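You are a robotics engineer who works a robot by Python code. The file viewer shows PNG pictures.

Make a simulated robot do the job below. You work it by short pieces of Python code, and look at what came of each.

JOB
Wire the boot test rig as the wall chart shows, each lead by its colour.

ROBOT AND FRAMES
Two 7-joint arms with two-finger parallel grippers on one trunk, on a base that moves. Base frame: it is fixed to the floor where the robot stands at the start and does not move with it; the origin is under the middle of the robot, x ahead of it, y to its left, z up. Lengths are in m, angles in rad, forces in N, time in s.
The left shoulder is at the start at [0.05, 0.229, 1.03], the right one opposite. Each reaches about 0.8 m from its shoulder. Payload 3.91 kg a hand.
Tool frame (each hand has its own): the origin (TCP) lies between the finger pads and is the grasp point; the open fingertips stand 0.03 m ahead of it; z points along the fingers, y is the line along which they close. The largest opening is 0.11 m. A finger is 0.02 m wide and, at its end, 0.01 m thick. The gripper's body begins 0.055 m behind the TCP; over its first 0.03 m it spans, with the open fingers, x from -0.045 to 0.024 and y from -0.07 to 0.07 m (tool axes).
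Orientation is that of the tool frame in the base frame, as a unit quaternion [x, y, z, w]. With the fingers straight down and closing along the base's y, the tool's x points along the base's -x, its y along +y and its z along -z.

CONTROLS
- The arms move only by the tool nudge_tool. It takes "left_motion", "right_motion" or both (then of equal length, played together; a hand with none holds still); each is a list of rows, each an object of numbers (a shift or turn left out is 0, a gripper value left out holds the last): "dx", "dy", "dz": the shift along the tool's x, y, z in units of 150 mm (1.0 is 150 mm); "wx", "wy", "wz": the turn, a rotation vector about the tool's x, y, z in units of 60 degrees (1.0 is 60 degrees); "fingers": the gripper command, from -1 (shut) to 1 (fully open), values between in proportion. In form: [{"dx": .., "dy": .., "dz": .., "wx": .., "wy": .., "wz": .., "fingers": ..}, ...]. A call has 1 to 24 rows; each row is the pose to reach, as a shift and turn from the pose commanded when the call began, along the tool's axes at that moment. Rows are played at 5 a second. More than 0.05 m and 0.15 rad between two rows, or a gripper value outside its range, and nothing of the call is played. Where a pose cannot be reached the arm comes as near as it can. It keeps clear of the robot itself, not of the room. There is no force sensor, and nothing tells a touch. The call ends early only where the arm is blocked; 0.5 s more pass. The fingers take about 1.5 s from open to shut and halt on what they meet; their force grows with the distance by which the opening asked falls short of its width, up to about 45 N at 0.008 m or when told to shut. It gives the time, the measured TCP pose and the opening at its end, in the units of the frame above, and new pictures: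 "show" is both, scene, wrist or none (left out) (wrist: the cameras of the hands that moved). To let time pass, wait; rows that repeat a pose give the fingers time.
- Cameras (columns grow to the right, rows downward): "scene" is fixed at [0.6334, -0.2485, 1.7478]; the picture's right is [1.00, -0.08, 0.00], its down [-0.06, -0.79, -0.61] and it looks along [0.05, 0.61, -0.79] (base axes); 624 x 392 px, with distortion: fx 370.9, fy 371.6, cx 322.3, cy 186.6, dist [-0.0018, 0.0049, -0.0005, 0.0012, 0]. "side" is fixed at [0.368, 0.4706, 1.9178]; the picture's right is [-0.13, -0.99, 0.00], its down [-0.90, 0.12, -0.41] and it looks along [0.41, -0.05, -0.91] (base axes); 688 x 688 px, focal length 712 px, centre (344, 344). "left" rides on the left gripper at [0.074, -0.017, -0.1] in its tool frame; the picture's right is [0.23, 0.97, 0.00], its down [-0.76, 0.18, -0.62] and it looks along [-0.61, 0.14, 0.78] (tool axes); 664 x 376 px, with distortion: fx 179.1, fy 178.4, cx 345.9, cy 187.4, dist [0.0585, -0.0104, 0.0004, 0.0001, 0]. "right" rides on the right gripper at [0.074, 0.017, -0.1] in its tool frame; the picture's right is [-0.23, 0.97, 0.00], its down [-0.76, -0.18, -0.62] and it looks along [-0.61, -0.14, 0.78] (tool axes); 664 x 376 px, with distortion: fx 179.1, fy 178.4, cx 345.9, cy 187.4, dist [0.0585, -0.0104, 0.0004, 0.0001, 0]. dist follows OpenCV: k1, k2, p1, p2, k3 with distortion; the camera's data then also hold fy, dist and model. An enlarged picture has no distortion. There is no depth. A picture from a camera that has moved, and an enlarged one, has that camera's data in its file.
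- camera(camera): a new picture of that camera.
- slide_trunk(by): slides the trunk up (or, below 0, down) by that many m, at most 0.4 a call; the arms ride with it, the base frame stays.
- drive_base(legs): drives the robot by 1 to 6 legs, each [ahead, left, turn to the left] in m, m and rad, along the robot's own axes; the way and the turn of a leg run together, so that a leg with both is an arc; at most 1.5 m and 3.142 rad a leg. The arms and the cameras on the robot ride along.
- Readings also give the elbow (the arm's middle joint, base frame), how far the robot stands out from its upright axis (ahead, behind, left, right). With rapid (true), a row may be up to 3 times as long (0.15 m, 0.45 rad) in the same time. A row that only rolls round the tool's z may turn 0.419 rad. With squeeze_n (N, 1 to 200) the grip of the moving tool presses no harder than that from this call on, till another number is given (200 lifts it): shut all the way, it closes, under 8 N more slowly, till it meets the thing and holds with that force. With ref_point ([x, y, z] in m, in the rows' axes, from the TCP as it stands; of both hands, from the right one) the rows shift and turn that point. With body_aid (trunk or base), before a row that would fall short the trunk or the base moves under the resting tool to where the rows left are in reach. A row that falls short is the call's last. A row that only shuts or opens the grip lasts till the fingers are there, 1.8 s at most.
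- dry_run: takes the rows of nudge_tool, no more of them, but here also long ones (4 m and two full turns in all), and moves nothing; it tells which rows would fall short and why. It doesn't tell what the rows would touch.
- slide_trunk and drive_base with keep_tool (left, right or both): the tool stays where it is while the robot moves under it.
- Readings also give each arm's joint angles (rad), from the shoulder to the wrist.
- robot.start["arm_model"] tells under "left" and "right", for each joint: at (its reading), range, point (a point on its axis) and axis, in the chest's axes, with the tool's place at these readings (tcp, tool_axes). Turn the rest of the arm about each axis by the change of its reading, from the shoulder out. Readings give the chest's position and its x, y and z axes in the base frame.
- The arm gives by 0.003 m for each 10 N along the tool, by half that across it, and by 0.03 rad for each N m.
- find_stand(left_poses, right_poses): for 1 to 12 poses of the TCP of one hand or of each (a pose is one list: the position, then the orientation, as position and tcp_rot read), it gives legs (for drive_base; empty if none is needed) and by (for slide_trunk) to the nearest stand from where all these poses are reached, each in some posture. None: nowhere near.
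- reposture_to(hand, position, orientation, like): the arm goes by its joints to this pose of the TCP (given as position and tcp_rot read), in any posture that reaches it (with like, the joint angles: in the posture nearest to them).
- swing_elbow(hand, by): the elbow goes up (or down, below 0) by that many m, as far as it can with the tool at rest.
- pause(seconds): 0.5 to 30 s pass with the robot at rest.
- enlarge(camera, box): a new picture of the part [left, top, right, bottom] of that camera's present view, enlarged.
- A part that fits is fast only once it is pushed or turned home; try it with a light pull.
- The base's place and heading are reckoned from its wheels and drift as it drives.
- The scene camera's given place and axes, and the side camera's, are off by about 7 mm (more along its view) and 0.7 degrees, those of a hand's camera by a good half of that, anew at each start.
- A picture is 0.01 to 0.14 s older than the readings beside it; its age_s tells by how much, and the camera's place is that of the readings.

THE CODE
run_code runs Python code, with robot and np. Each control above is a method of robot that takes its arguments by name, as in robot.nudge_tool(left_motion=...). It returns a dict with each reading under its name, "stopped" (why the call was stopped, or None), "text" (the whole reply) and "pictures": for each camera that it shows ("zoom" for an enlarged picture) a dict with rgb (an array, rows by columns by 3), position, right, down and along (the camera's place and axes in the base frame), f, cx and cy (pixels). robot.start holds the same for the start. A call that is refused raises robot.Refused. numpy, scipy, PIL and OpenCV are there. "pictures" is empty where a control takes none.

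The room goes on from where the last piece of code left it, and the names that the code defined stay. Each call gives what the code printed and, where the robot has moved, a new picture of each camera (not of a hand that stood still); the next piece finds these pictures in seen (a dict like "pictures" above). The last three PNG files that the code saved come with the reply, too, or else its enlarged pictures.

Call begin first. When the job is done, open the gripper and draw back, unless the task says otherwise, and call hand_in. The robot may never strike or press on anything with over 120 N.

Request:
begin()

```text
The code runs in /workdir/runs/start0.
clock: 0.0
left_position: [0.276, 0.3118, 1.1674]
left_tcp_rot: [-0.001, 1.0, -0.001, 0.001]
left_finger_gap: 0.1102
left_joint angles: [0.096, 2.25, 0.623, 1.822, -0.661, 1.937, -2.513]
left_elbow: [0.0475, 0.4604, 1.2342]
right_position: [0.3508, 0.037, 1.1319]
right_tcp_rot: [0.0, 1.0, 0.0, 0.0]
right_finger_gap: 0.1099
right_joint angles: [2.072, 0.063, -1.206, 1.382, -1.105, 2.011, -1.621]
right_elbow: [0.3179, -0.2311, 1.1827]
trunk travel left (down, up): [-0.25, 0.253]
robot x, y, heading: [-0.0004, -0.0008, 0.003]
stands out: [0.398, 0.295, 0.538, 0.295]
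chest position: [-0.0006, -0.0001, 1.03]
chest axes: [[1.0, 0.0, 0.0], [0.0, 1.0, 0.0], [0.0, 0.0, 1.0]]
at 0 s; pictures: scene, right, left, side
```

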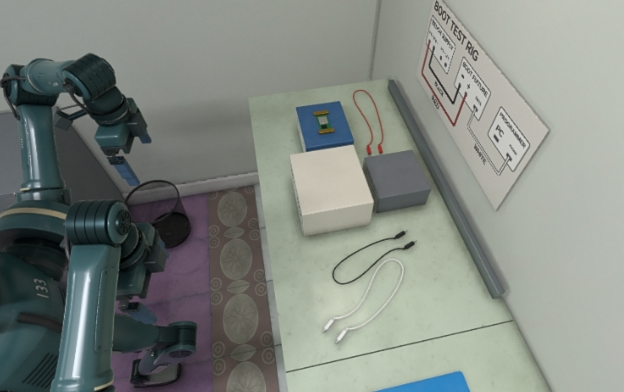

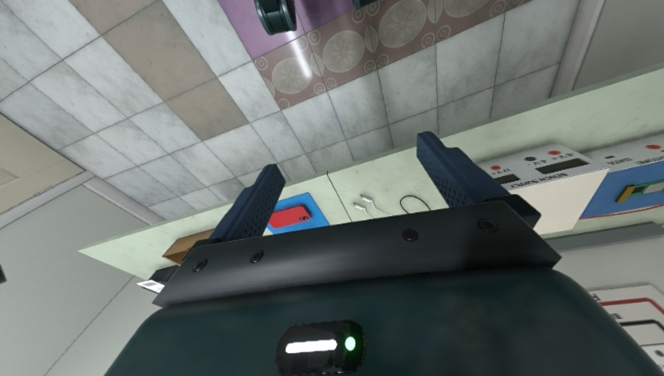

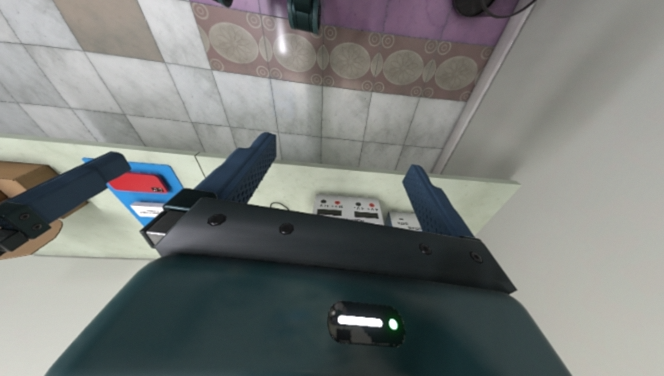

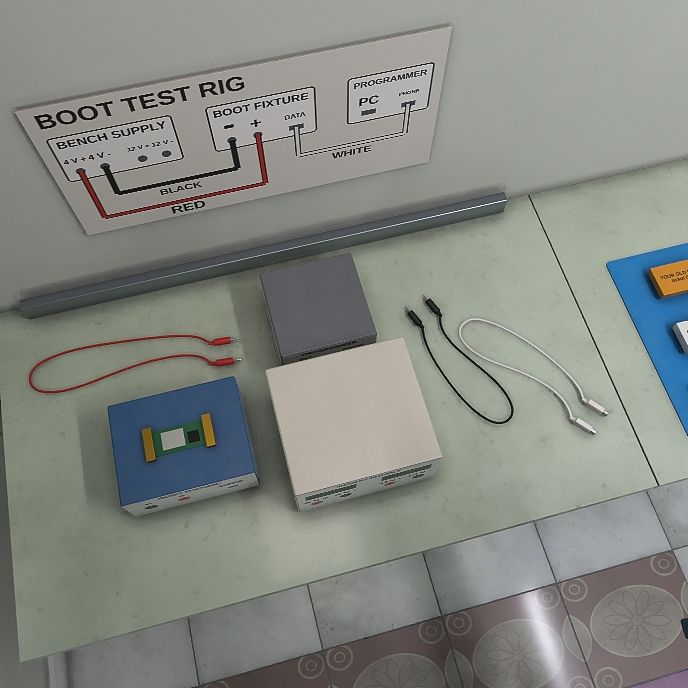

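```python
from PIL import Image
import cv2
print(robot.start.keys())
print(robot.start['arm_model'])
def save(p,name):
    Image.fromarray(p['rgb']).save(name)
def zoom(cam,box,name):
    r=robot.enlarge(camera=cam,box=box)
    p=r['pictures']['zoom']; save(p,name); return p
z1=zoom('side',[0,20,460,250],'z1.png')
z2=zoom('side',[100,420,280,530],'z2.png')
z3=zoom('side',[280,420,460,530],'z3.png')
print({k:v for k,v in z1.items() if k!='rgb'}, z1['rgb'].shape)
for k,p in robot.start['pictures'].items(): print(k,{k:v for k,v in p.items() if k!='rgb'})
```

```text
dict_keys(['stopped', 'text', 'clock', 'left_position', 'left_tcp_rot', 'left_finger_gap', 'left_joint angles', 'left_elbow', 'right_position', 'right_tcp_rot', 'right_finger_gap', 'right_joint angles', 'right_elbow', 'trunk travel left (down, up)', 'robot x, y, heading', 'stands out', 'chest position', 'chest axes', 'pictures', 'arm_model'])
{'left': {'at': [0.09599, 2.24938, 0.62308, 1.82125, -0.662, 1.93679, -2.51415], 'range': [[-1.15192, 2.96706], [-0.40143, 2.56563], [-2.56563, 2.56563], [0.03491, 2.51327], [-2.86234, 2.86234], [-2.00713, 2.00713], [-3.00197, 3.00197]], 'point': [[0.05, 0.1646, 0.0], [0.05, 0.229, 0.0], [0.0444, 0.3014, 0.0581], [0.0466, 0.463, 0.2043], [0.1218, 0.4237, 0.2534], [0.276, 0.3119, 0.3266], [0.2761, 0.3119, 0.2716]], 'axis': [[0.0, -1.0, 0.0], [0.9954, 0.0, 0.0959], [0.0602, -0.7785, -0.6247], [0.6415, 0.5097, -0.5734], [-0.7559, 0.5478, -0.3586], [0.5867, 0.8098, 0.0005], [-0.001, 0.0001, 1.0]], 'slides': [False, False, False, False, False, False, False], 'tcp': [0.2762, 0.3119, 0.1366], 'tool_axes': [[-1.0, -0.0006, -0.001], [-0.0006, 1.0, -0.0001], [0.001, -0.0001, -1.0]]}, 'right': {'at': [2.07171, 0.06266, -1.20567, 1.38195, -1.10479, 2.00992, -1.62193], 'range': [[-1.15192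, 2.96706], [-0.40143, 2.56563], [-2.56563, 2.56563], [0.03491, 2.51327], [-2.86234, 2.86234], [-2.00713, 2.00713], [-3.00197, 3.00197]], 'point': [[0.05, -0.1646, 0.0], [0.05, -0.229, 0.0], [0.1314, -0.2348, 0.0446], [0.319, -0.2298, 0.1554], [0.3411, -0.1477, 0.2044], [0.3505, 0.0366, 0.2911], [0.3505, 0.0366, 0.2361]], 'axis': [[0.0, -1.0, 0.0], [0.4802, 0.0, -0.8772], [0.8754, -0.0627, 0.4793], [-0.4682, -0.3564, 0.8086], [0.0463, 0.9039, 0.4253], [-0.9987, 0.0512, 0.0], [0.0, 0.0001, -1.0]], 'slides': [False, False, False, False, False, False, False], 'tcp': [0.3505, 0.0367, 0.1011], 'tool_axes': [[-1.0, 0.0001, 0.0], [0.0001, 1.0, 0.0001], [0.0, 0.0001, -1.0]]}}
{'position': array([0.368 , 0.4706, 1.9178]), 'right': array([-0.1288, -0.9917,  0.    ]), 'down': array([-0.9045,  0.1174, -0.41  ]), 'along': array([ 0.4066, -0.0528, -0.9121]), 'f': 1064.2, 'cx': 514.5, 'cy': 514.5, 'age_s': 0.035} (688, 688, 3)
scene {'position': array([ 0.6334, -0.2485,  1.7478]), 'right': array([ 0.997 , -0.0779,  0.    ]), 'down': array([-0.0619, -0.7912, -0.6084]), 'along': array([ 0.0474,  0.6065, -0.7937]), 'f': 370.9, 'cx': 322.3, 'cy': 186.6, 'fy': 371.6, 'dist': array([-0.0018,  0.0049, -0.0005,  0.0012,  0.    ]), 'model': 'radial', 'age_s': 0.038}
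right {'position': array([0.2766, 0.053 , 1.2308]), 'right': array([ 2.284e-01,  9.735e-01, -5.000e-04]), 'down': array([ 0.7605, -0.1781,  0.6245]), 'along': array([ 0.6079, -0.1431, -0.7811]), 'f': 179.1, 'cx': 345.9, 'cy': 187.4, 'fy': 178.4, 'dist': array([ 0.0585, -0.0104,  0.0004,  0.0001,  0.    ]), 'model': 'radial', 'age_s': 0.032}
left {'position': array([0.2016, 0.2958, 1.2678]), 'right': array([-0.2275,  0.9738, -0.0016]), 'down': array([0.761 , 0.1788, 0.6237]), 'along': array([ 0.6076,  0.1407, -0.7816]), 'f': 179.1, 'cx': 345.9, 'cy': 187.4, 'fy': 178.4, 'dist': array([ 0.0585, -0.0104,  0.0004,  0.0001,  0.    ]), 'model': 'radial', 'age_s': 0.026}
side {'position': array([0.368 , 0.4706, 1.9178]), 'right': array([-0.1288, -0.9917,  0.    ]), 'down': array([-0.9045,  0.1174, -0.41  ]), 'along': array([ 0.4066, -0.0528, -0.9121]), 'f': 711.5, 'cx': 344.0, 'cy': 344.0, 'age_s': 0.035}
at 0 s; pictures: z1.png, z2.png, z3.png
```

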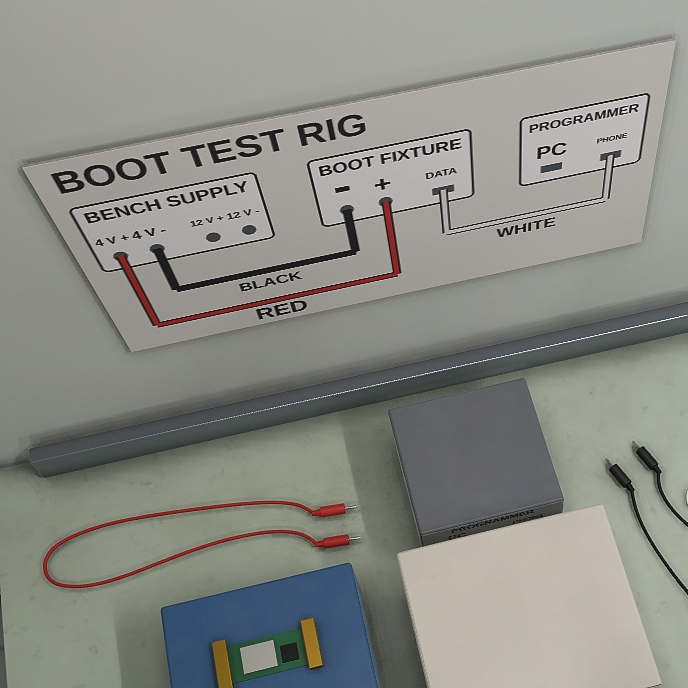

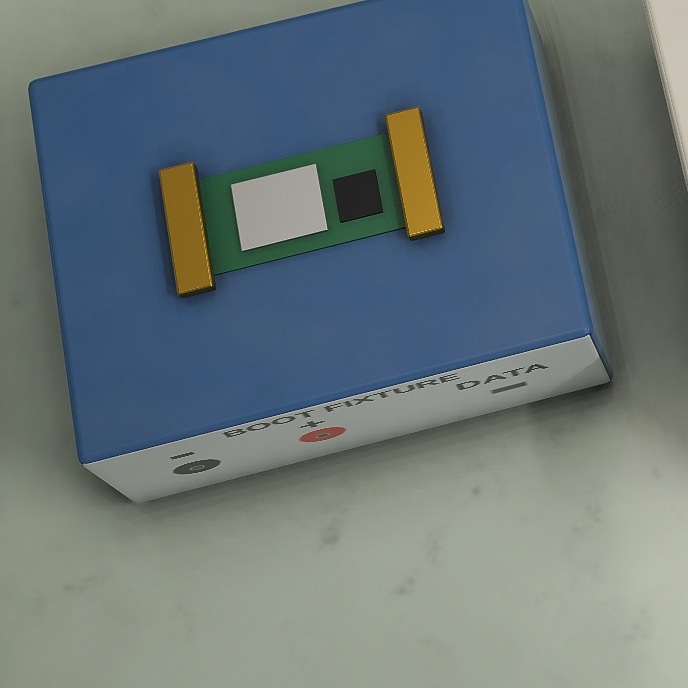

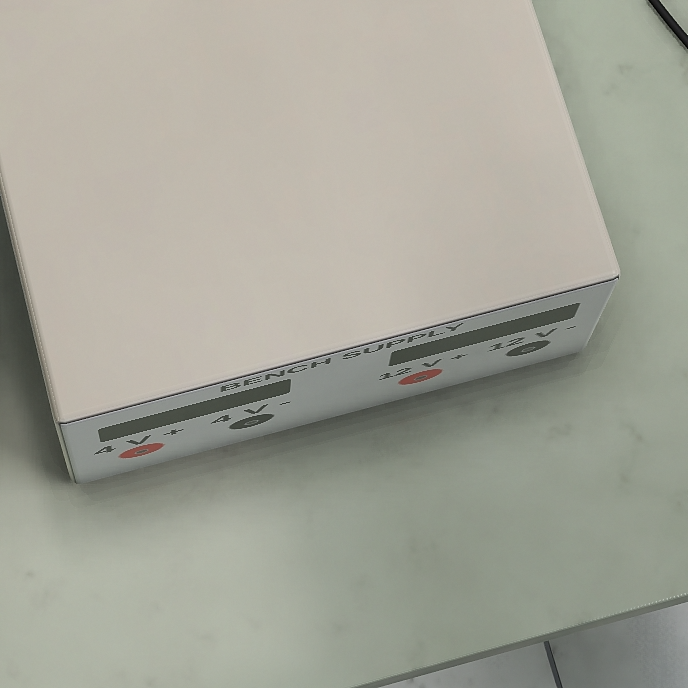

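```python
z1=zoom('side',[250,270,400,420],'z1.png')
z2=zoom('scene',[280,80,440,240],'z2.png')
z3=zoom('side',[390,260,630,500],'z3.png')
```

```text
at 0 s; pictures: z1.png, z2.png, z3.png
```

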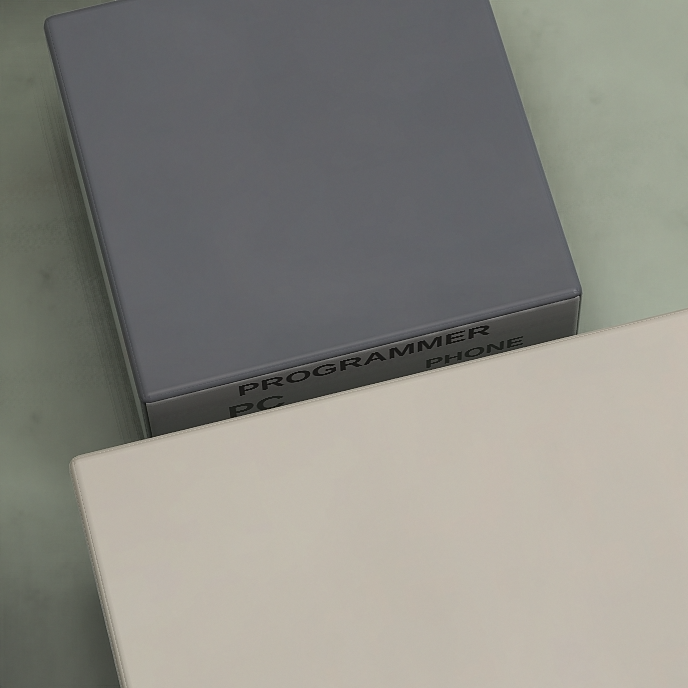

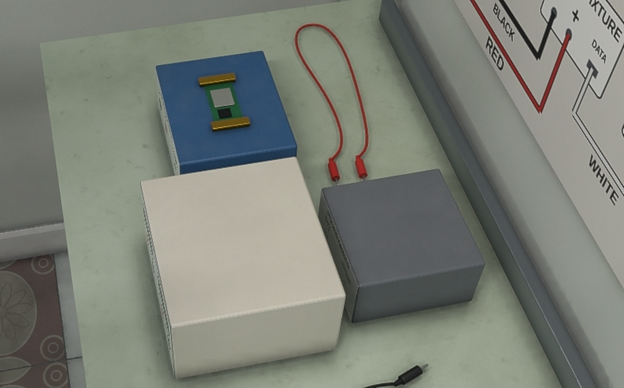

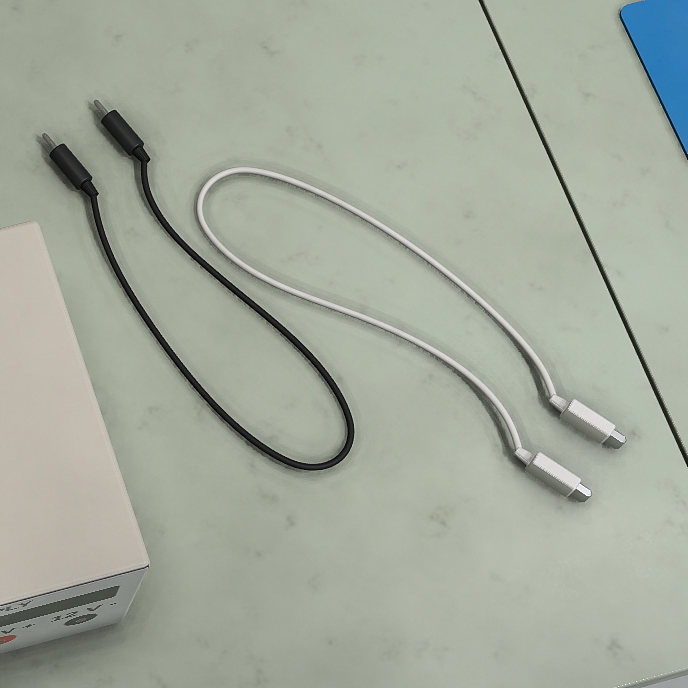

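```python
from scipy.spatial.transform import Rotation as Rot
np.set_printoptions(precision=4,suppress=True)
def ray(p,u,v):
    fy=p.get('fy',p['f'])
    if 'dist' in p and p['dist'] is not None:
        K=np.array([[p['f'],0,p['cx']],[0,fy,p['cy']],[0,0,1]])
        x,y=cv2.undistortPointsIter(np.array([[[u,v]]],float),K,np.array(p['dist'],float),None,None,(3,100,1e-9))[0,0]
    else:
        x=(u-p['cx'])/p['f']; y=(v-p['cy'])/fy
    d=x*np.array(p['right'])+y*np.array(p['down'])+np.array(p['along'])
    return np.array(p['position'],float),d/np.linalg.norm(d)
def proj(p,X):
    X=np.atleast_2d(X)-np.array(p['position'])
    x=X@p['right'];y=X@p['down'];z=X@p['along']
    x=x/z;y=y/z
    if 'dist' in p and p['dist'] is not None:
        k1,k2,p1,p2,k3=p['dist']; r2=x*x+y*y
        s=1+k1*r2+k2*r2**2+k3*r2**3
        x,y=x*s+2*p1*x*y+p2*(r2+2*x*x), y*s+p1*(r2+2*y*y)+2*p2*x*y
    return np.stack([x*p['f']+p['cx'],y*p.get('fy',p['f'])+p['cy']],1).squeeze()
def tri(*obs):
    A=np.zeros((3,3));b=np.zeros(3);rs=[]
    for p,u,v in obs:
        o,d=ray(p,u,v);M=np.eye(3)-np.outer(d,d);A+=M;b+=M@o;rs.append((o,M))
    X=np.linalg.solve(A,b)
    return X,np.array([np.linalg.norm(M@(X-o)) for o,M in rs])
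def onz(p,u,v,z):
    o,d=ray(p,u,v);return o+d*(z-o[2])/d[2]
def onplane(p,u,v,P0,n):
    o,d=ray(p,u,v);return o+d*((np.array(P0)-o)@n)/(d@n)
S0=robot.start['pictures']['side'];C0=robot.start['pictures']['scene']
zs=z2
pts={'sup top FL':((293,497),(141,181)),'sup top FR':((442,456.5),(172,323)),'sup top BR':((403,338),(344,295)),'sup top BL':((266,369),(296,157)),
'prog top FL':((281.5,357),(322,189)),'prog top FR':((377,333),(357,283)),'prog top BR':((351,253),(485,264)),'prog top BL':((260,274),(440,169)),
'fix top FL':((120.5,505),(156,66)),'fix top BL':((108,406),(262,51)),'fix top BR':((235,376),(296,144)),'fix top FR':((254,472),(179,163)),
'red plug1':((221,341),(361,167)),'red plug2':((225,361),(334,169)),'table corner':((20,661),(40,43)),'black plug':((432,306),(410,376))}
for k,(a,b) in pts.items():
    print(k,*tri((S0,*a),(zs,*b)))
```

```text
sup top FL [0.592  0.5149 0.9161] [0.0024 0.0024]
sup top FR [0.6209 0.2971 0.9222] [0.0024 0.0024]
sup top BR [0.8147 0.3216 0.9188] [0.0028 0.0028]
sup top BL [0.7886 0.5357 0.9213] [0.0022 0.0022]
prog top FL [0.8215 0.5121 0.8843] [0.0023 0.0023]
prog top FR [0.8398 0.3569 0.8912] [0.0017 0.0017]
prog top BR [0.9984 0.3777 0.8833] [0.003 0.003]
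prog top BL [0.9784 0.534  0.8838] [0.004 0.004]
fix top FL [0.6184 0.7639 0.8866] [0.0016 0.0016]
fix top BL [0.7729 0.7825 0.888 ] [0.0023 0.0023]
fix top BR [0.7964 0.5865 0.892 ] [0.0031 0.0031]
fix top FR [0.6416 0.5691 0.8878] [0.0018 0.0018]
red plug1 [0.8986 0.6154 0.8087] [0.0032 0.0032]
red plug2 [0.8586 0.6103 0.8133] [0.0033 0.0033]
table corner [0.4328 0.9293 0.806 ] [0.0016 0.0016]
black plug [0.8912 0.2526 0.8519] [0.0022 0.0022]
at 0 s; pictures: none, as the robot has not moved
```

```python
th=np.radians(7.3)
Rt=np.array([[np.cos(th),-np.sin(th),0],[np.sin(th),np.cos(th),0],[0,0,1]])
def T(X): return np.array(X)@Rt
zt=0.81
for k,uv in {'duct R bottom':(506,211),'duct L bottom':(24,319),'edge L':(20,661),'edge R':(657,486),'seam back':(530,196),'mat':(607,263),'left back':(0,400)}.items():
    print(k,T(onz(S0,*uv,zt)))
for k,(a,b) in pts.items():
    print(k,T(tri((S0,*a),(zs,*b))[0]))
def plen(p,uvs,z):
    P=np.array([onz(p,u,v,z) for u,v in uvs]);return np.linalg.norm(np.diff(P,axis=0),axis=1).sum(),T(P[0]),T(P[-1])
print('white',plen(z3,[(555,398),(535,360),(490,312),(420,255),(350,208),(290,180),(245,170),(215,178),(200,205),(212,240),(255,275),(320,302),(400,332),(460,370),(500,410),(520,452)],zt))
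print('black',plen(z3,[(92,195),(100,240),(130,305),(180,370),(240,435),(290,463),(320,466),(348,445),(345,410),(310,360),(250,303),(190,252),(155,210),(144,160)],zt))
print('red',plen(S0,[(208,342),(195,337),(160,338),(110,343),(65,353),(38,366),(29,380),(38,391),(65,391),(100,378),(140,363),(175,355),(200,357),(211,363)],zt))
print('white plug',plen(z3,[(550,398),(565,407),(610,432),(624,441)],zt+.005))
for a,b in [((565,407),(610,432)),((610,432),(624,441)),((575,400),(562,421)),((55,148),(86,184)),((44,135),(55,148)),((48,155),(63,143))]:
    print(plen(z3,[a,b],zt+.005))
z1=zoom('side',[540,360,640,460],'z1.png')
z2=zoom('side',[170,300,270,400],'z2.png')
z4=zoom('scene',[0,100,330,392],'z3.png')
```

```text
duct R bottom [ 1.0928 -0.0673  0.81  ]
duct L bottom [1.0933 0.8185 0.81  ]
edge L [0.5453 0.8648 0.81  ]
edge R [ 0.5462 -0.1187  0.81  ]
seam back [ 1.1132 -0.1227  0.81  ]
mat [ 0.941  -0.2046  0.81  ]
left back [0.9525 0.868  0.81  ]
sup top FL [0.6526 0.4355 0.9161]
sup top FR [0.6536 0.2158 0.9222]
sup top BR [0.8489 0.2154 0.9188]
sup top BL [0.8503 0.4312 0.9213]
prog top FL [0.8799 0.4036 0.8843]
prog top FR [0.8783 0.2473 0.8912]
prog top BR [1.0383 0.2477 0.8833]
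prog top BL [1.0384 0.4053 0.8838]
fix top FL [0.7104 0.6792 0.8866]
fix top BL [0.8661 0.678  0.888 ]
fix top BR [0.8645 0.4806 0.892 ]
fix top FR [0.7087 0.483  0.8878]
red plug1 [0.9695 0.4962 0.8087]
red plug2 [0.9292 0.4963 0.8133]
table corner [0.5474 0.8668 0.806 ]
black plug [0.9161 0.1374 0.8519]
white (np.float64(0.5145815959106507), array([ 0.7102, -0.0636,  0.81  ]), array([ 0.6849, -0.0317,  0.81  ]))
black (np.float64(0.4624024449976708), array([0.9015, 0.1557, 0.81  ]), array([0.916 , 0.1182, 0.81  ]))
red (np.float64(0.6461834203405442), array([0.9691, 0.5176, 0.81  ]), array([0.9294, 0.5196, 0.81  ]))
white plug (np.float64(0.04638077890988648), array([ 0.7097, -0.0586,  0.815 ]), array([ 0.6749, -0.0893,  0.815 ]))
(np.float64(0.027894491140844534), array([ 0.7024, -0.0648,  0.815 ]), array([ 0.6819, -0.0837,  0.815 ]))
(np.float64(0.00894338841823088), array([ 0.6819, -0.0837,  0.815 ]), array([ 0.6749, -0.0893,  0.815 ]))
(np.float64(0.015675946522076694), array([ 0.7049, -0.072 ,  0.815 ]), array([ 0.695 , -0.0599,  0.815 ]))
(np.float64(0.029975459863092985), array([0.9352, 0.1692, 0.815 ]), array([0.9073, 0.1582, 0.815 ]))
(np.float64(0.010874872370650778), array([0.9453, 0.1731, 0.815 ]), array([0.9352, 0.1692, 0.815 ]))
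(np.float64(0.012410598077633016), array([0.9317, 0.1747, 0.815 ]), array([0.9372, 0.1635, 0.815 ]))
at 0 s; pictures: z1.png, z2.png, z3.png
```

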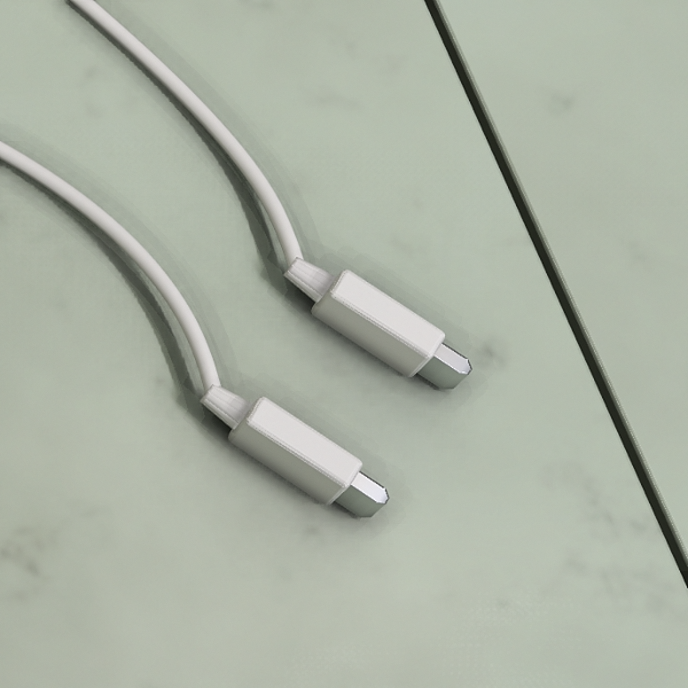

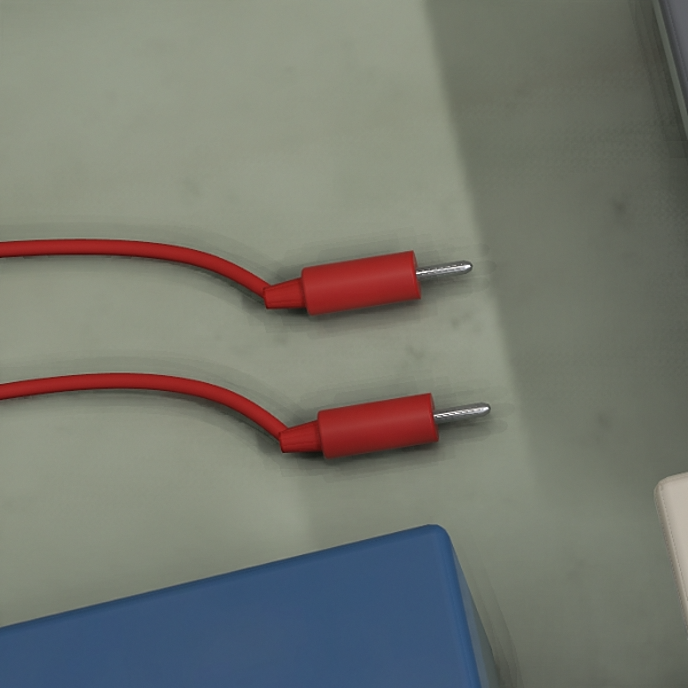

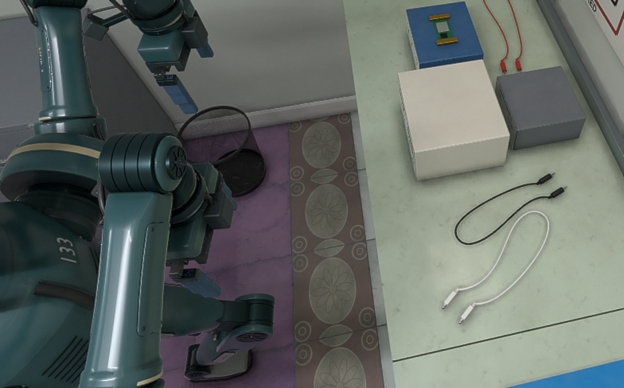

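```python
for k,uv in {'wall base1':(250,186),'wall base2':(190,194),'bin bottom':(172,230),'bin front':(170,248),'wheel':(183,350),'thing':(160,375)}.items():
    print(k,T(onz(C0,*uv,0)))
print('bin rim',[T(onz(C0,152,200,z)) for z in (0.25,0.3,0.35)])
L0=robot.start['pictures']['left']
for k,uv in {'wall':(440,172),'wall2':(500,60),'bin':(478,5)}.items(): print(k,T(onz(L0,*uv,0)))
print(T(onz(S0,68,685,0)))
z1=zoom('scene',[90,150,300,392],'z1.png')
z2=zoom('side',[0,500,188,688],'z2.png')
z4=zoom('right',[430,90,664,260],'z3.png')
```

```text
wall base1 [0.4497 1.0766 0.    ]
wall base2 [0.1003 1.089  0.    ]
bin bottom [0.006  0.8601 0.    ]
bin front [-0.0003  0.7495  0.    ]
wheel [0.0767 0.2165 0.    ]
thing [-0.0178  0.1334  0.    ]
bin rim [array([-0.0132,  0.8872,  0.25  ]), array([0.0072, 0.8466, 0.3   ]), array([0.0276, 0.8061, 0.35  ])]
wall [0.9987 1.1331 0.    ]
wall2 [0.2473 1.1304 0.    ]
bin [0.0545 0.887  0.    ]
[0.5497 1.081  0.    ]
at 0 s; pictures: z1.png, z2.png, z3.png
```

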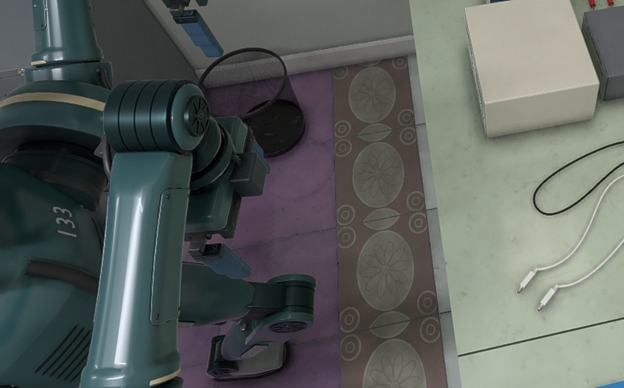

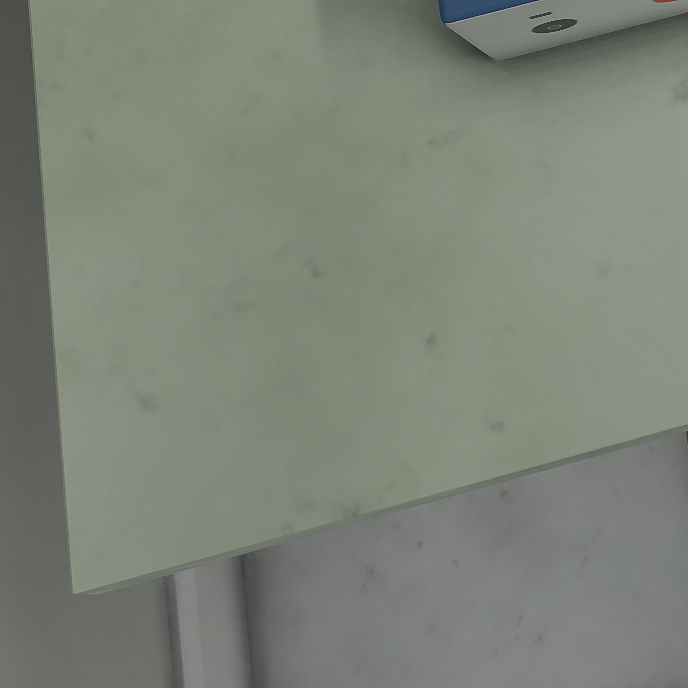

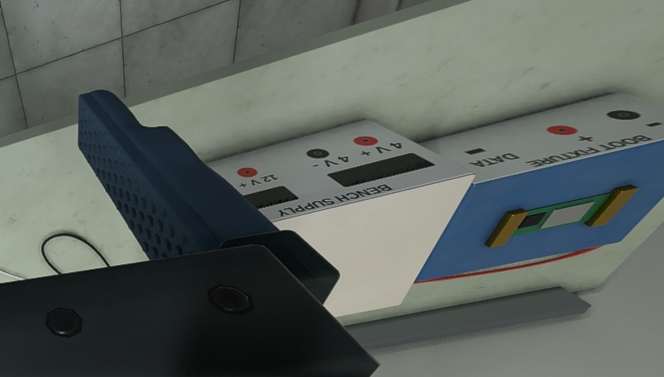

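```python
ST=dict(robot.start)
def upd(r):
    for k,v in r.items():
        if k not in('pictures',): ST[k]=v
    if r.get('stopped'): print('STOPPED:',r['stopped'])
    return r
r=upd(robot.drive_base(legs=[[0.16,0.323,0],[0,0,0.124]]))
print(r['text'])
```

```text
clock: 4.1
left_position: [0.3972, 0.6656, 1.1659]
left_tcp_rot: [-0.062, 0.998, 0.0, 0.0]
left_finger_gap: 0.1102
left_joint angles: [0.096, 2.25, 0.623, 1.822, -0.661, 1.936, -2.513]
left_elbow: [0.1507, 0.7913, 1.2349]
right_position: [0.505, 0.4023, 1.1312]
right_tcp_rot: [-0.061, 0.998, -0.001, 0.0]
right_finger_gap: 0.1099
right_joint angles: [2.072, 0.063, -1.206, 1.382, -1.105, 2.011, -1.621]
right_elbow: [0.5084, 0.1321, 1.1829]
trunk travel left (down, up): [-0.25, 0.253]
robot x, y, heading: [0.159, 0.3232, 0.124]
stands out: [0.398, 0.295, 0.538, 0.295]
chest position: [0.1611, 0.3229, 1.0303]
chest axes: [[0.9924, 0.1229, -0.0001], [-0.1229, 0.9924, 0.0001], [0.0001, -0.0001, 1.0]]
at 4 s; pictures: scene, right, left, side
```

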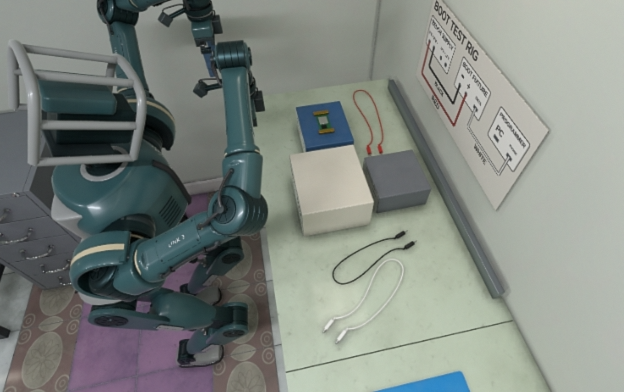

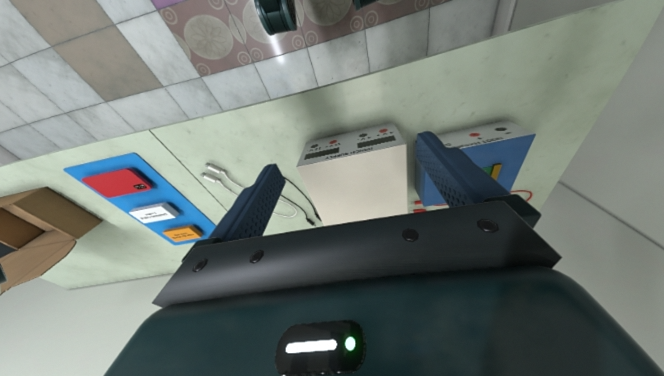

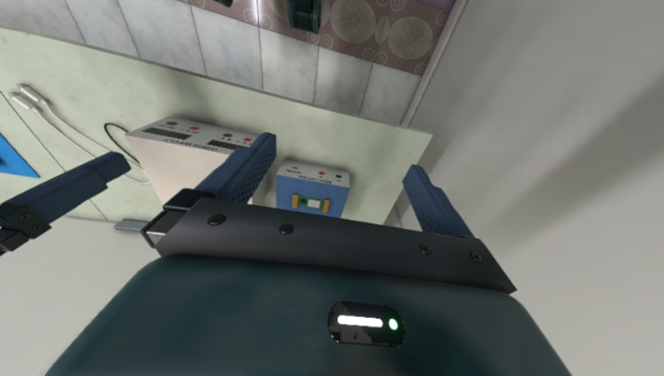

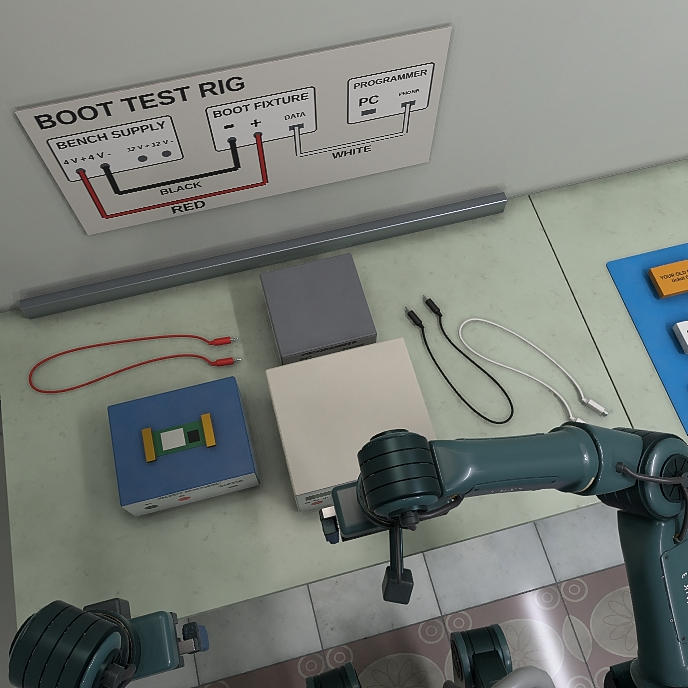

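```python
def B(X): return Rt@np.array(X,float)
def Rz(a): return Rot.from_euler('z',a,degrees=True).as_matrix()
def Ry(a): return Rot.from_euler('y',a,degrees=True).as_matrix()
def Rx(a): return Rot.from_euler('x',a,degrees=True).as_matrix()
R0=np.diag([-1.,1,-1])
def ori(yaw=0,pitch=0,roll=0,spin=0):
    # yaw about Z; pitch: fingers lean forward; roll about forward axis; spin about tool z
    return Rz(yaw)@Rx(roll)@Ry(-pitch)@R0@Rz(spin)
def pose(h):
    return T(ST[h+'_position']), Rt.T@Rot.from_quat(ST[h+'_tcp_rot']).as_matrix()
def picT(p):
    q=dict(p)
    for k in('position','right','down','along'): q[k]=T(p[k])
    return q
def mkrows(h,way,step=0.04,astep=0.13,n=None):
    p0,Rr=pose(h);rows=[];pc,Rc=p0,Rr
    for (p,R) in way:
        p=np.array(p,float) if p is not None else pc
        R=Rc if R is None else R
        rv=Rot.from_matrix(Rc.T@R).as_rotvec()
        m=n or max(1,int(np.ceil(max(np.linalg.norm(p-pc)/step,np.linalg.norm(rv)/astep))))
        for i in range(1,m+1):
            rows.append((pc+(p-pc)*i/m,Rc@Rot.from_rotvec(rv*i/m).as_matrix()))
        pc,Rc=p,R
    return rows
def torow(p0,Rr,p,R,f=None):
    d=Rr.T@(p-p0)/0.15;w=Rot.from_matrix(Rr.T@R).as_rotvec()/np.radians(60)
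    o=dict(dx=float(d[0]),dy=float(d[1]),dz=float(d[2]),wx=float(w[0]),wy=float(w[1]),wz=float(w[2]))
    if f is not None:o['fingers']=float(f)
    return o
def gapcmd(g): return float(np.clip(g/0.11*2-1,-1,1))
def status(h):
    p,R=pose(h)
    print(h,'p',p,'z',R[:,2].round(3),'x',R[:,0].round(3),'gap',ST[h+'_finger_gap'],'q',ST[h+'_joint angles'],'elb',T(ST[h+'_elbow']).round(3),'chestz',ST['chest position'][2])
def path(h,way,f=None,step=0.04,astep=0.13,quiet=False,**kw):
    rows=mkrows(h,way,step,astep)
    while rows:
        ch,rows=rows[:24],rows[24:]
        p0,Rr=pose(h)
        r=upd(robot.nudge_tool(**{h+'_motion':[torow(p0,Rr,p,R,f) for p,R in ch]},**kw))
        if r['stopped']: 
            print(r['text']);break
    if not quiet: status(h)
    return r
def go(h,p=None,R=None,**kw): return path(h,[(p,R)],**kw)
def dry(h,way):
    rows=mkrows(h,way,0.08,0.3)[:24];p0,Rr=pose(h)
    r=robot.dry_run(**{h+'_motion':[torow(p0,Rr,p,R) for p,R in rows]})
    print(h,r['text']);return r
def grip(h,g,**kw):
    r=upd(robot.nudge_tool(**{h+'_motion':[dict(fingers=gapcmd(g))]},**kw));print('gap',ST[h+'_finger_gap']);return r
def quatB(R): return list(Rot.from_matrix(Rt@R).as_quat())
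def repost(h,p,R,like=None):
    kw={} if like is None else dict(like=[float(x) for x in like])
    r=upd(robot.reposture_to(hand=h,position=[float(x) for x in B(p)],orientation=[float(x) for x in quatB(R)],**kw));status(h);return r
# own kinematics
AM=robot.start['arm_model']
def fk(h,q):
    m=AM[h];R=np.eye(3);t=np.zeros(3);pts=[]
    for i in range(7):
        a=np.array(m['axis'][i]);a=a/np.linalg.norm(a);c=np.array(m['point'][i])
        pts.append(R@c+t)
        Ri=Rot.from_rotvec(a*(q[i]-m['at'][i])).as_matrix()
        t=R@(c-Ri@c)+t;R=R@Ri
    return R@np.array(m['tcp'])+t,R@np.array(m['tool_axes']).T,np.array(pts)
from scipy.optimize import least_squares
def chest(): return T(ST['chest position']),Rt.T@np.array(ST['chest axes']).T
def iks(h,p,R,ch=None,n=12,seed=0):
    c,Rc=chest()
    if ch is not None: c=np.array(ch[:3]);Rc=Rz(ch[3] if len(ch)>3 else 0)
    pl=Rc.T@(np.array(p)-c);Rl=Rc.T@R;rg=np.array(AM[h]['range']);mid=rg.mean(1);hw=(rg[:,1]-rg[:,0])/2
    rs=np.random.RandomState(seed);out=[]
    def res(q):
        a,b,_=fk(h,q);return np.r_[(a-pl)*10,Rot.from_matrix(Rl.T@b).as_rotvec()*2,0.02*((q-mid)/hw)**3]
    for i in range(n):
        q0=np.clip(ST[h+'_joint angles'],rg[:,0]+.01,rg[:,1]-.01) if i==0 else mid+hw*rs.uniform(-.8,.8,7)
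        s=least_squares(res,q0,bounds=(rg[:,0],rg[:,1]),max_nfev=60)
        if np.linalg.norm(s.fun[:6])<0.01:
            mg=np.min(hw-np.abs(s.x-mid))
            if not any(np.linalg.norm(s.x-o[1])<0.4 for o in out): out.append((mg,s.x,Rc@fk(h,s.x)[2][3]+c))
    return sorted(out,key=lambda o:-o[0])
for h in('left','right'):
    status(h);c,Rc=chest();print(Rc@fk(h,ST[h+'_joint angles'])[0]+c)
print(ST['left_tcp_rot'],ST['left_position'])
dry('right',[([0.62,0.1,1.05],ori(0,10)),([0.67,-0.05,0.93],ori(0,10))])
dry('left',[([0.58,0.6,1.05],ori(0,30)),([0.6,0.56,0.9],ori(0,40))])
```

```text
left p [0.4786 0.6097 1.1659] z [ 0.  0. -1.] x [-1.     0.003  0.   ] gap 0.1102 q [0.096, 2.25, 0.623, 1.822, -0.661, 1.936, -2.513] elb [0.25  0.766 1.235] chestz 1.0303
[0.4783 0.6102 1.1668]
right p [0.552  0.3349 1.1312] z [-0.    -0.002 -1.   ] x [-1.     0.005  0.   ] gap 0.1099 q [2.072, 0.063, -1.206, 1.382, -1.105, 2.011, -1.621] elb [0.521 0.066 1.183] chestz 1.0303
[0.5516 0.3347 1.1314]
[-0.062, 0.998, 0.0, 0.0] [0.3972, 0.6656, 1.1659]
right every row is in reach
left every row is in reach
at 4 s; pictures: scene, side
```

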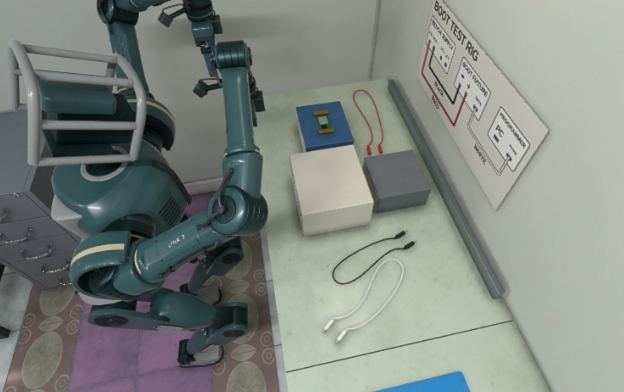

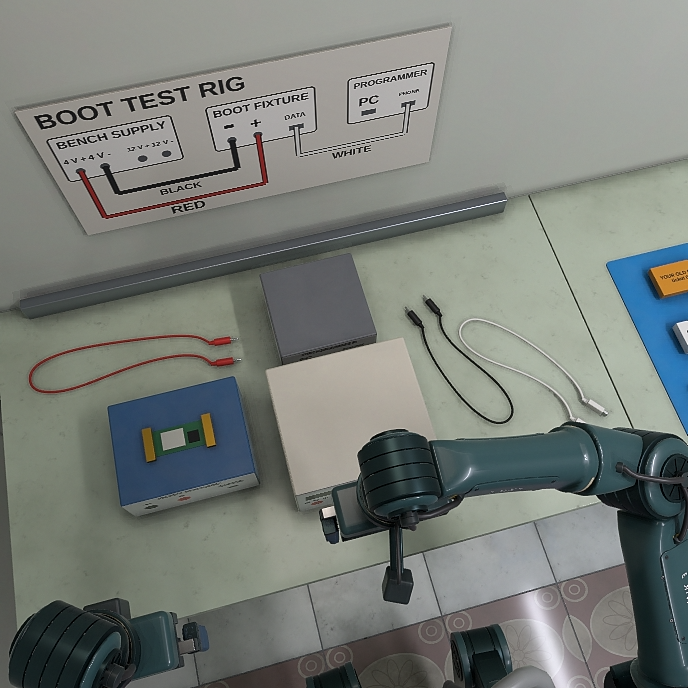

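```python
def cam(c):
    return picT(robot.camera(camera=c)['pictures'][c])
SZ={'left':(664,376),'right':(664,376),'side':(688,688),'scene':(624,392)}
def look(c,X,w=110,name=None,p=None):
    if p is None: p=cam(c)
    u,v=proj(p,X);W,H=SZ[c];hh=w*H/W
    l=int(round(np.clip(u-w/2,0,W-w)));t=int(round(np.clip(v-hh/2,0,H-hh)))
    z=picT(robot.enlarge(camera=c,box=[l,t,int(l+w),int(t+hh)])['pictures']['zoom'])
    if c in('left','right'): z['tool']=pose(c)
    if name: save(z,name)
    return z
path('right',[([0.62,0.1,1.05],ori(0,10)),([0.68,-0.05,0.90],ori(0,10))])
path('left',[([0.58,0.6,1.05],ori(0,30)),([0.6,0.56,0.9],ori(0,40))])
a1=look('right',[0.68,-0.06,0.815],120,'z1.png')
b1=look('left',[0.71,0.58,0.85],260,'z2.png')
print({k:v for k,v in a1.items() if k!='rgb'},a1['rgb'].shape)
```

```text
right p [ 0.6798 -0.0504  0.8987] z [ 0.176  0.001 -0.984] x [-0.984 -0.003 -0.176] gap 0.1099 q [1.847, 1.152, -1.745, 1.772, -1.546, 1.482, -2.532] elb [ 0.389 -0.203  1.064] chestz 1.0311
left p [0.6022 0.5602 0.9004] z [ 0.645 -0.005 -0.764] x [-0.764  0.002 -0.646] gap 0.1102 q [-0.426, 2.077, 0.377, 2.498, -2.138, 0.942, -1.649] elb [0.336 0.797 1.165] chestz 1.0311
{'position': array([ 0.5884, -0.0334,  0.984 ]), 'right': array([0.2217, 0.9743, 0.039 ]), 'down': array([ 0.6392, -0.1753,  0.7487]), 'along': array([ 0.7363, -0.1411, -0.6618]), 'f': 999.7, 'cx': 397.1, 'cy': 535.7, 'age_s': 0.03, 'tool': (array([ 0.6796, -0.0501,  0.8992]), array([[-0.9844, -0.0032,  0.1757],
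       [-0.0031,  1.    ,  0.001 ],
       [-0.1757,  0.0005, -0.9844]]))} (377, 664, 3)
at 9 s; pictures: scene, right, left, side, z1.png, z2.png
```

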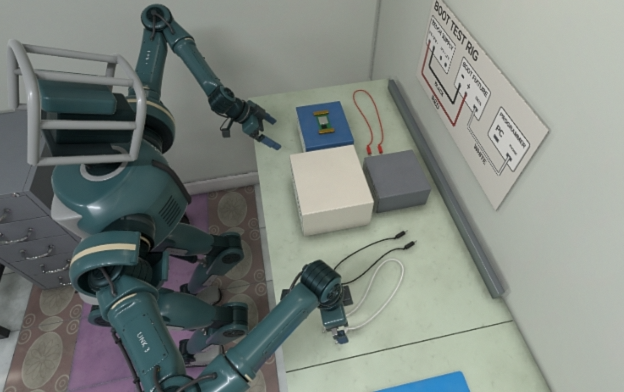

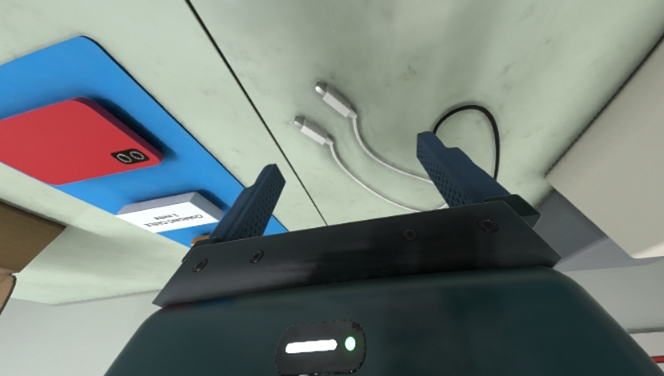

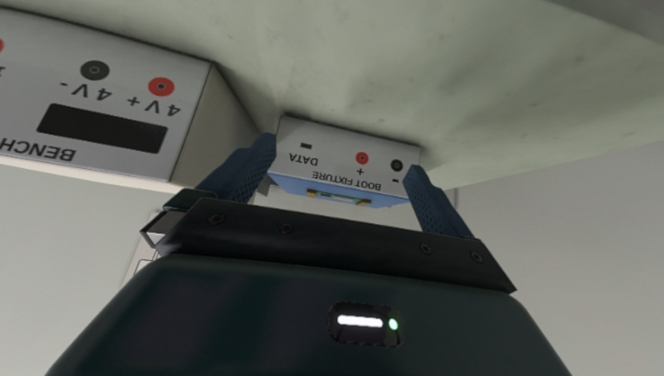

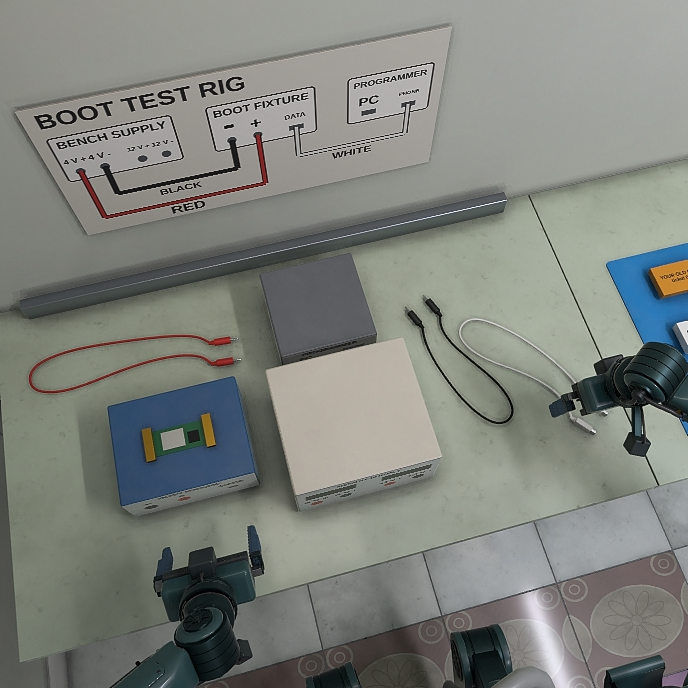

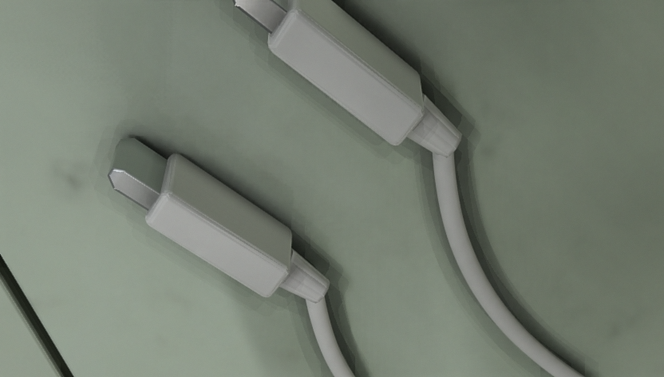

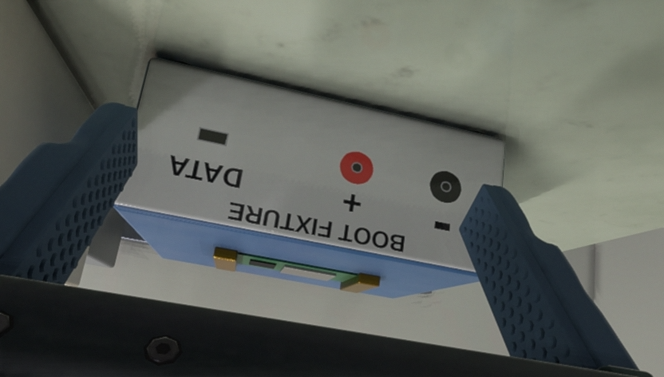

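```python
pl=cam('left')
ex=np.array([1.,0,0])
print('fix',[onplane(b1,u,v,[0.709,0,0],ex) for u,v in[(356,167),(445,186),(213,136),(152,58),(504,138)]])
print('sup',[onplane(pl,u,v,[0.653,0,0],ex) for u,v in[(161,86),(94,70),(211,62),(168,180)]])
sz=picT(zoom('side',[120,450,360,530],'z1.png'))
b2=look('left',[0.71,0.52,0.85],110,'z2.png')
b3=look('left',[0.71,0.61,0.85],110,'z3.png')
```

```text
fix [array([0.709 , 0.5911, 0.8369]), array([0.709 , 0.6419, 0.8371]), array([0.709 , 0.515 , 0.8365]), array([0.709 , 0.4769, 0.8014]), array([0.709 , 0.6747, 0.8008])]
sup [array([0.653 , 0.3921, 0.8345]), array([0.653 , 0.3448, 0.8348]), array([0.653 , 0.4217, 0.798 ]), array([0.653 , 0.4214, 0.9151])]
at 9 s; pictures: z1.png, z2.png, z3.png
```

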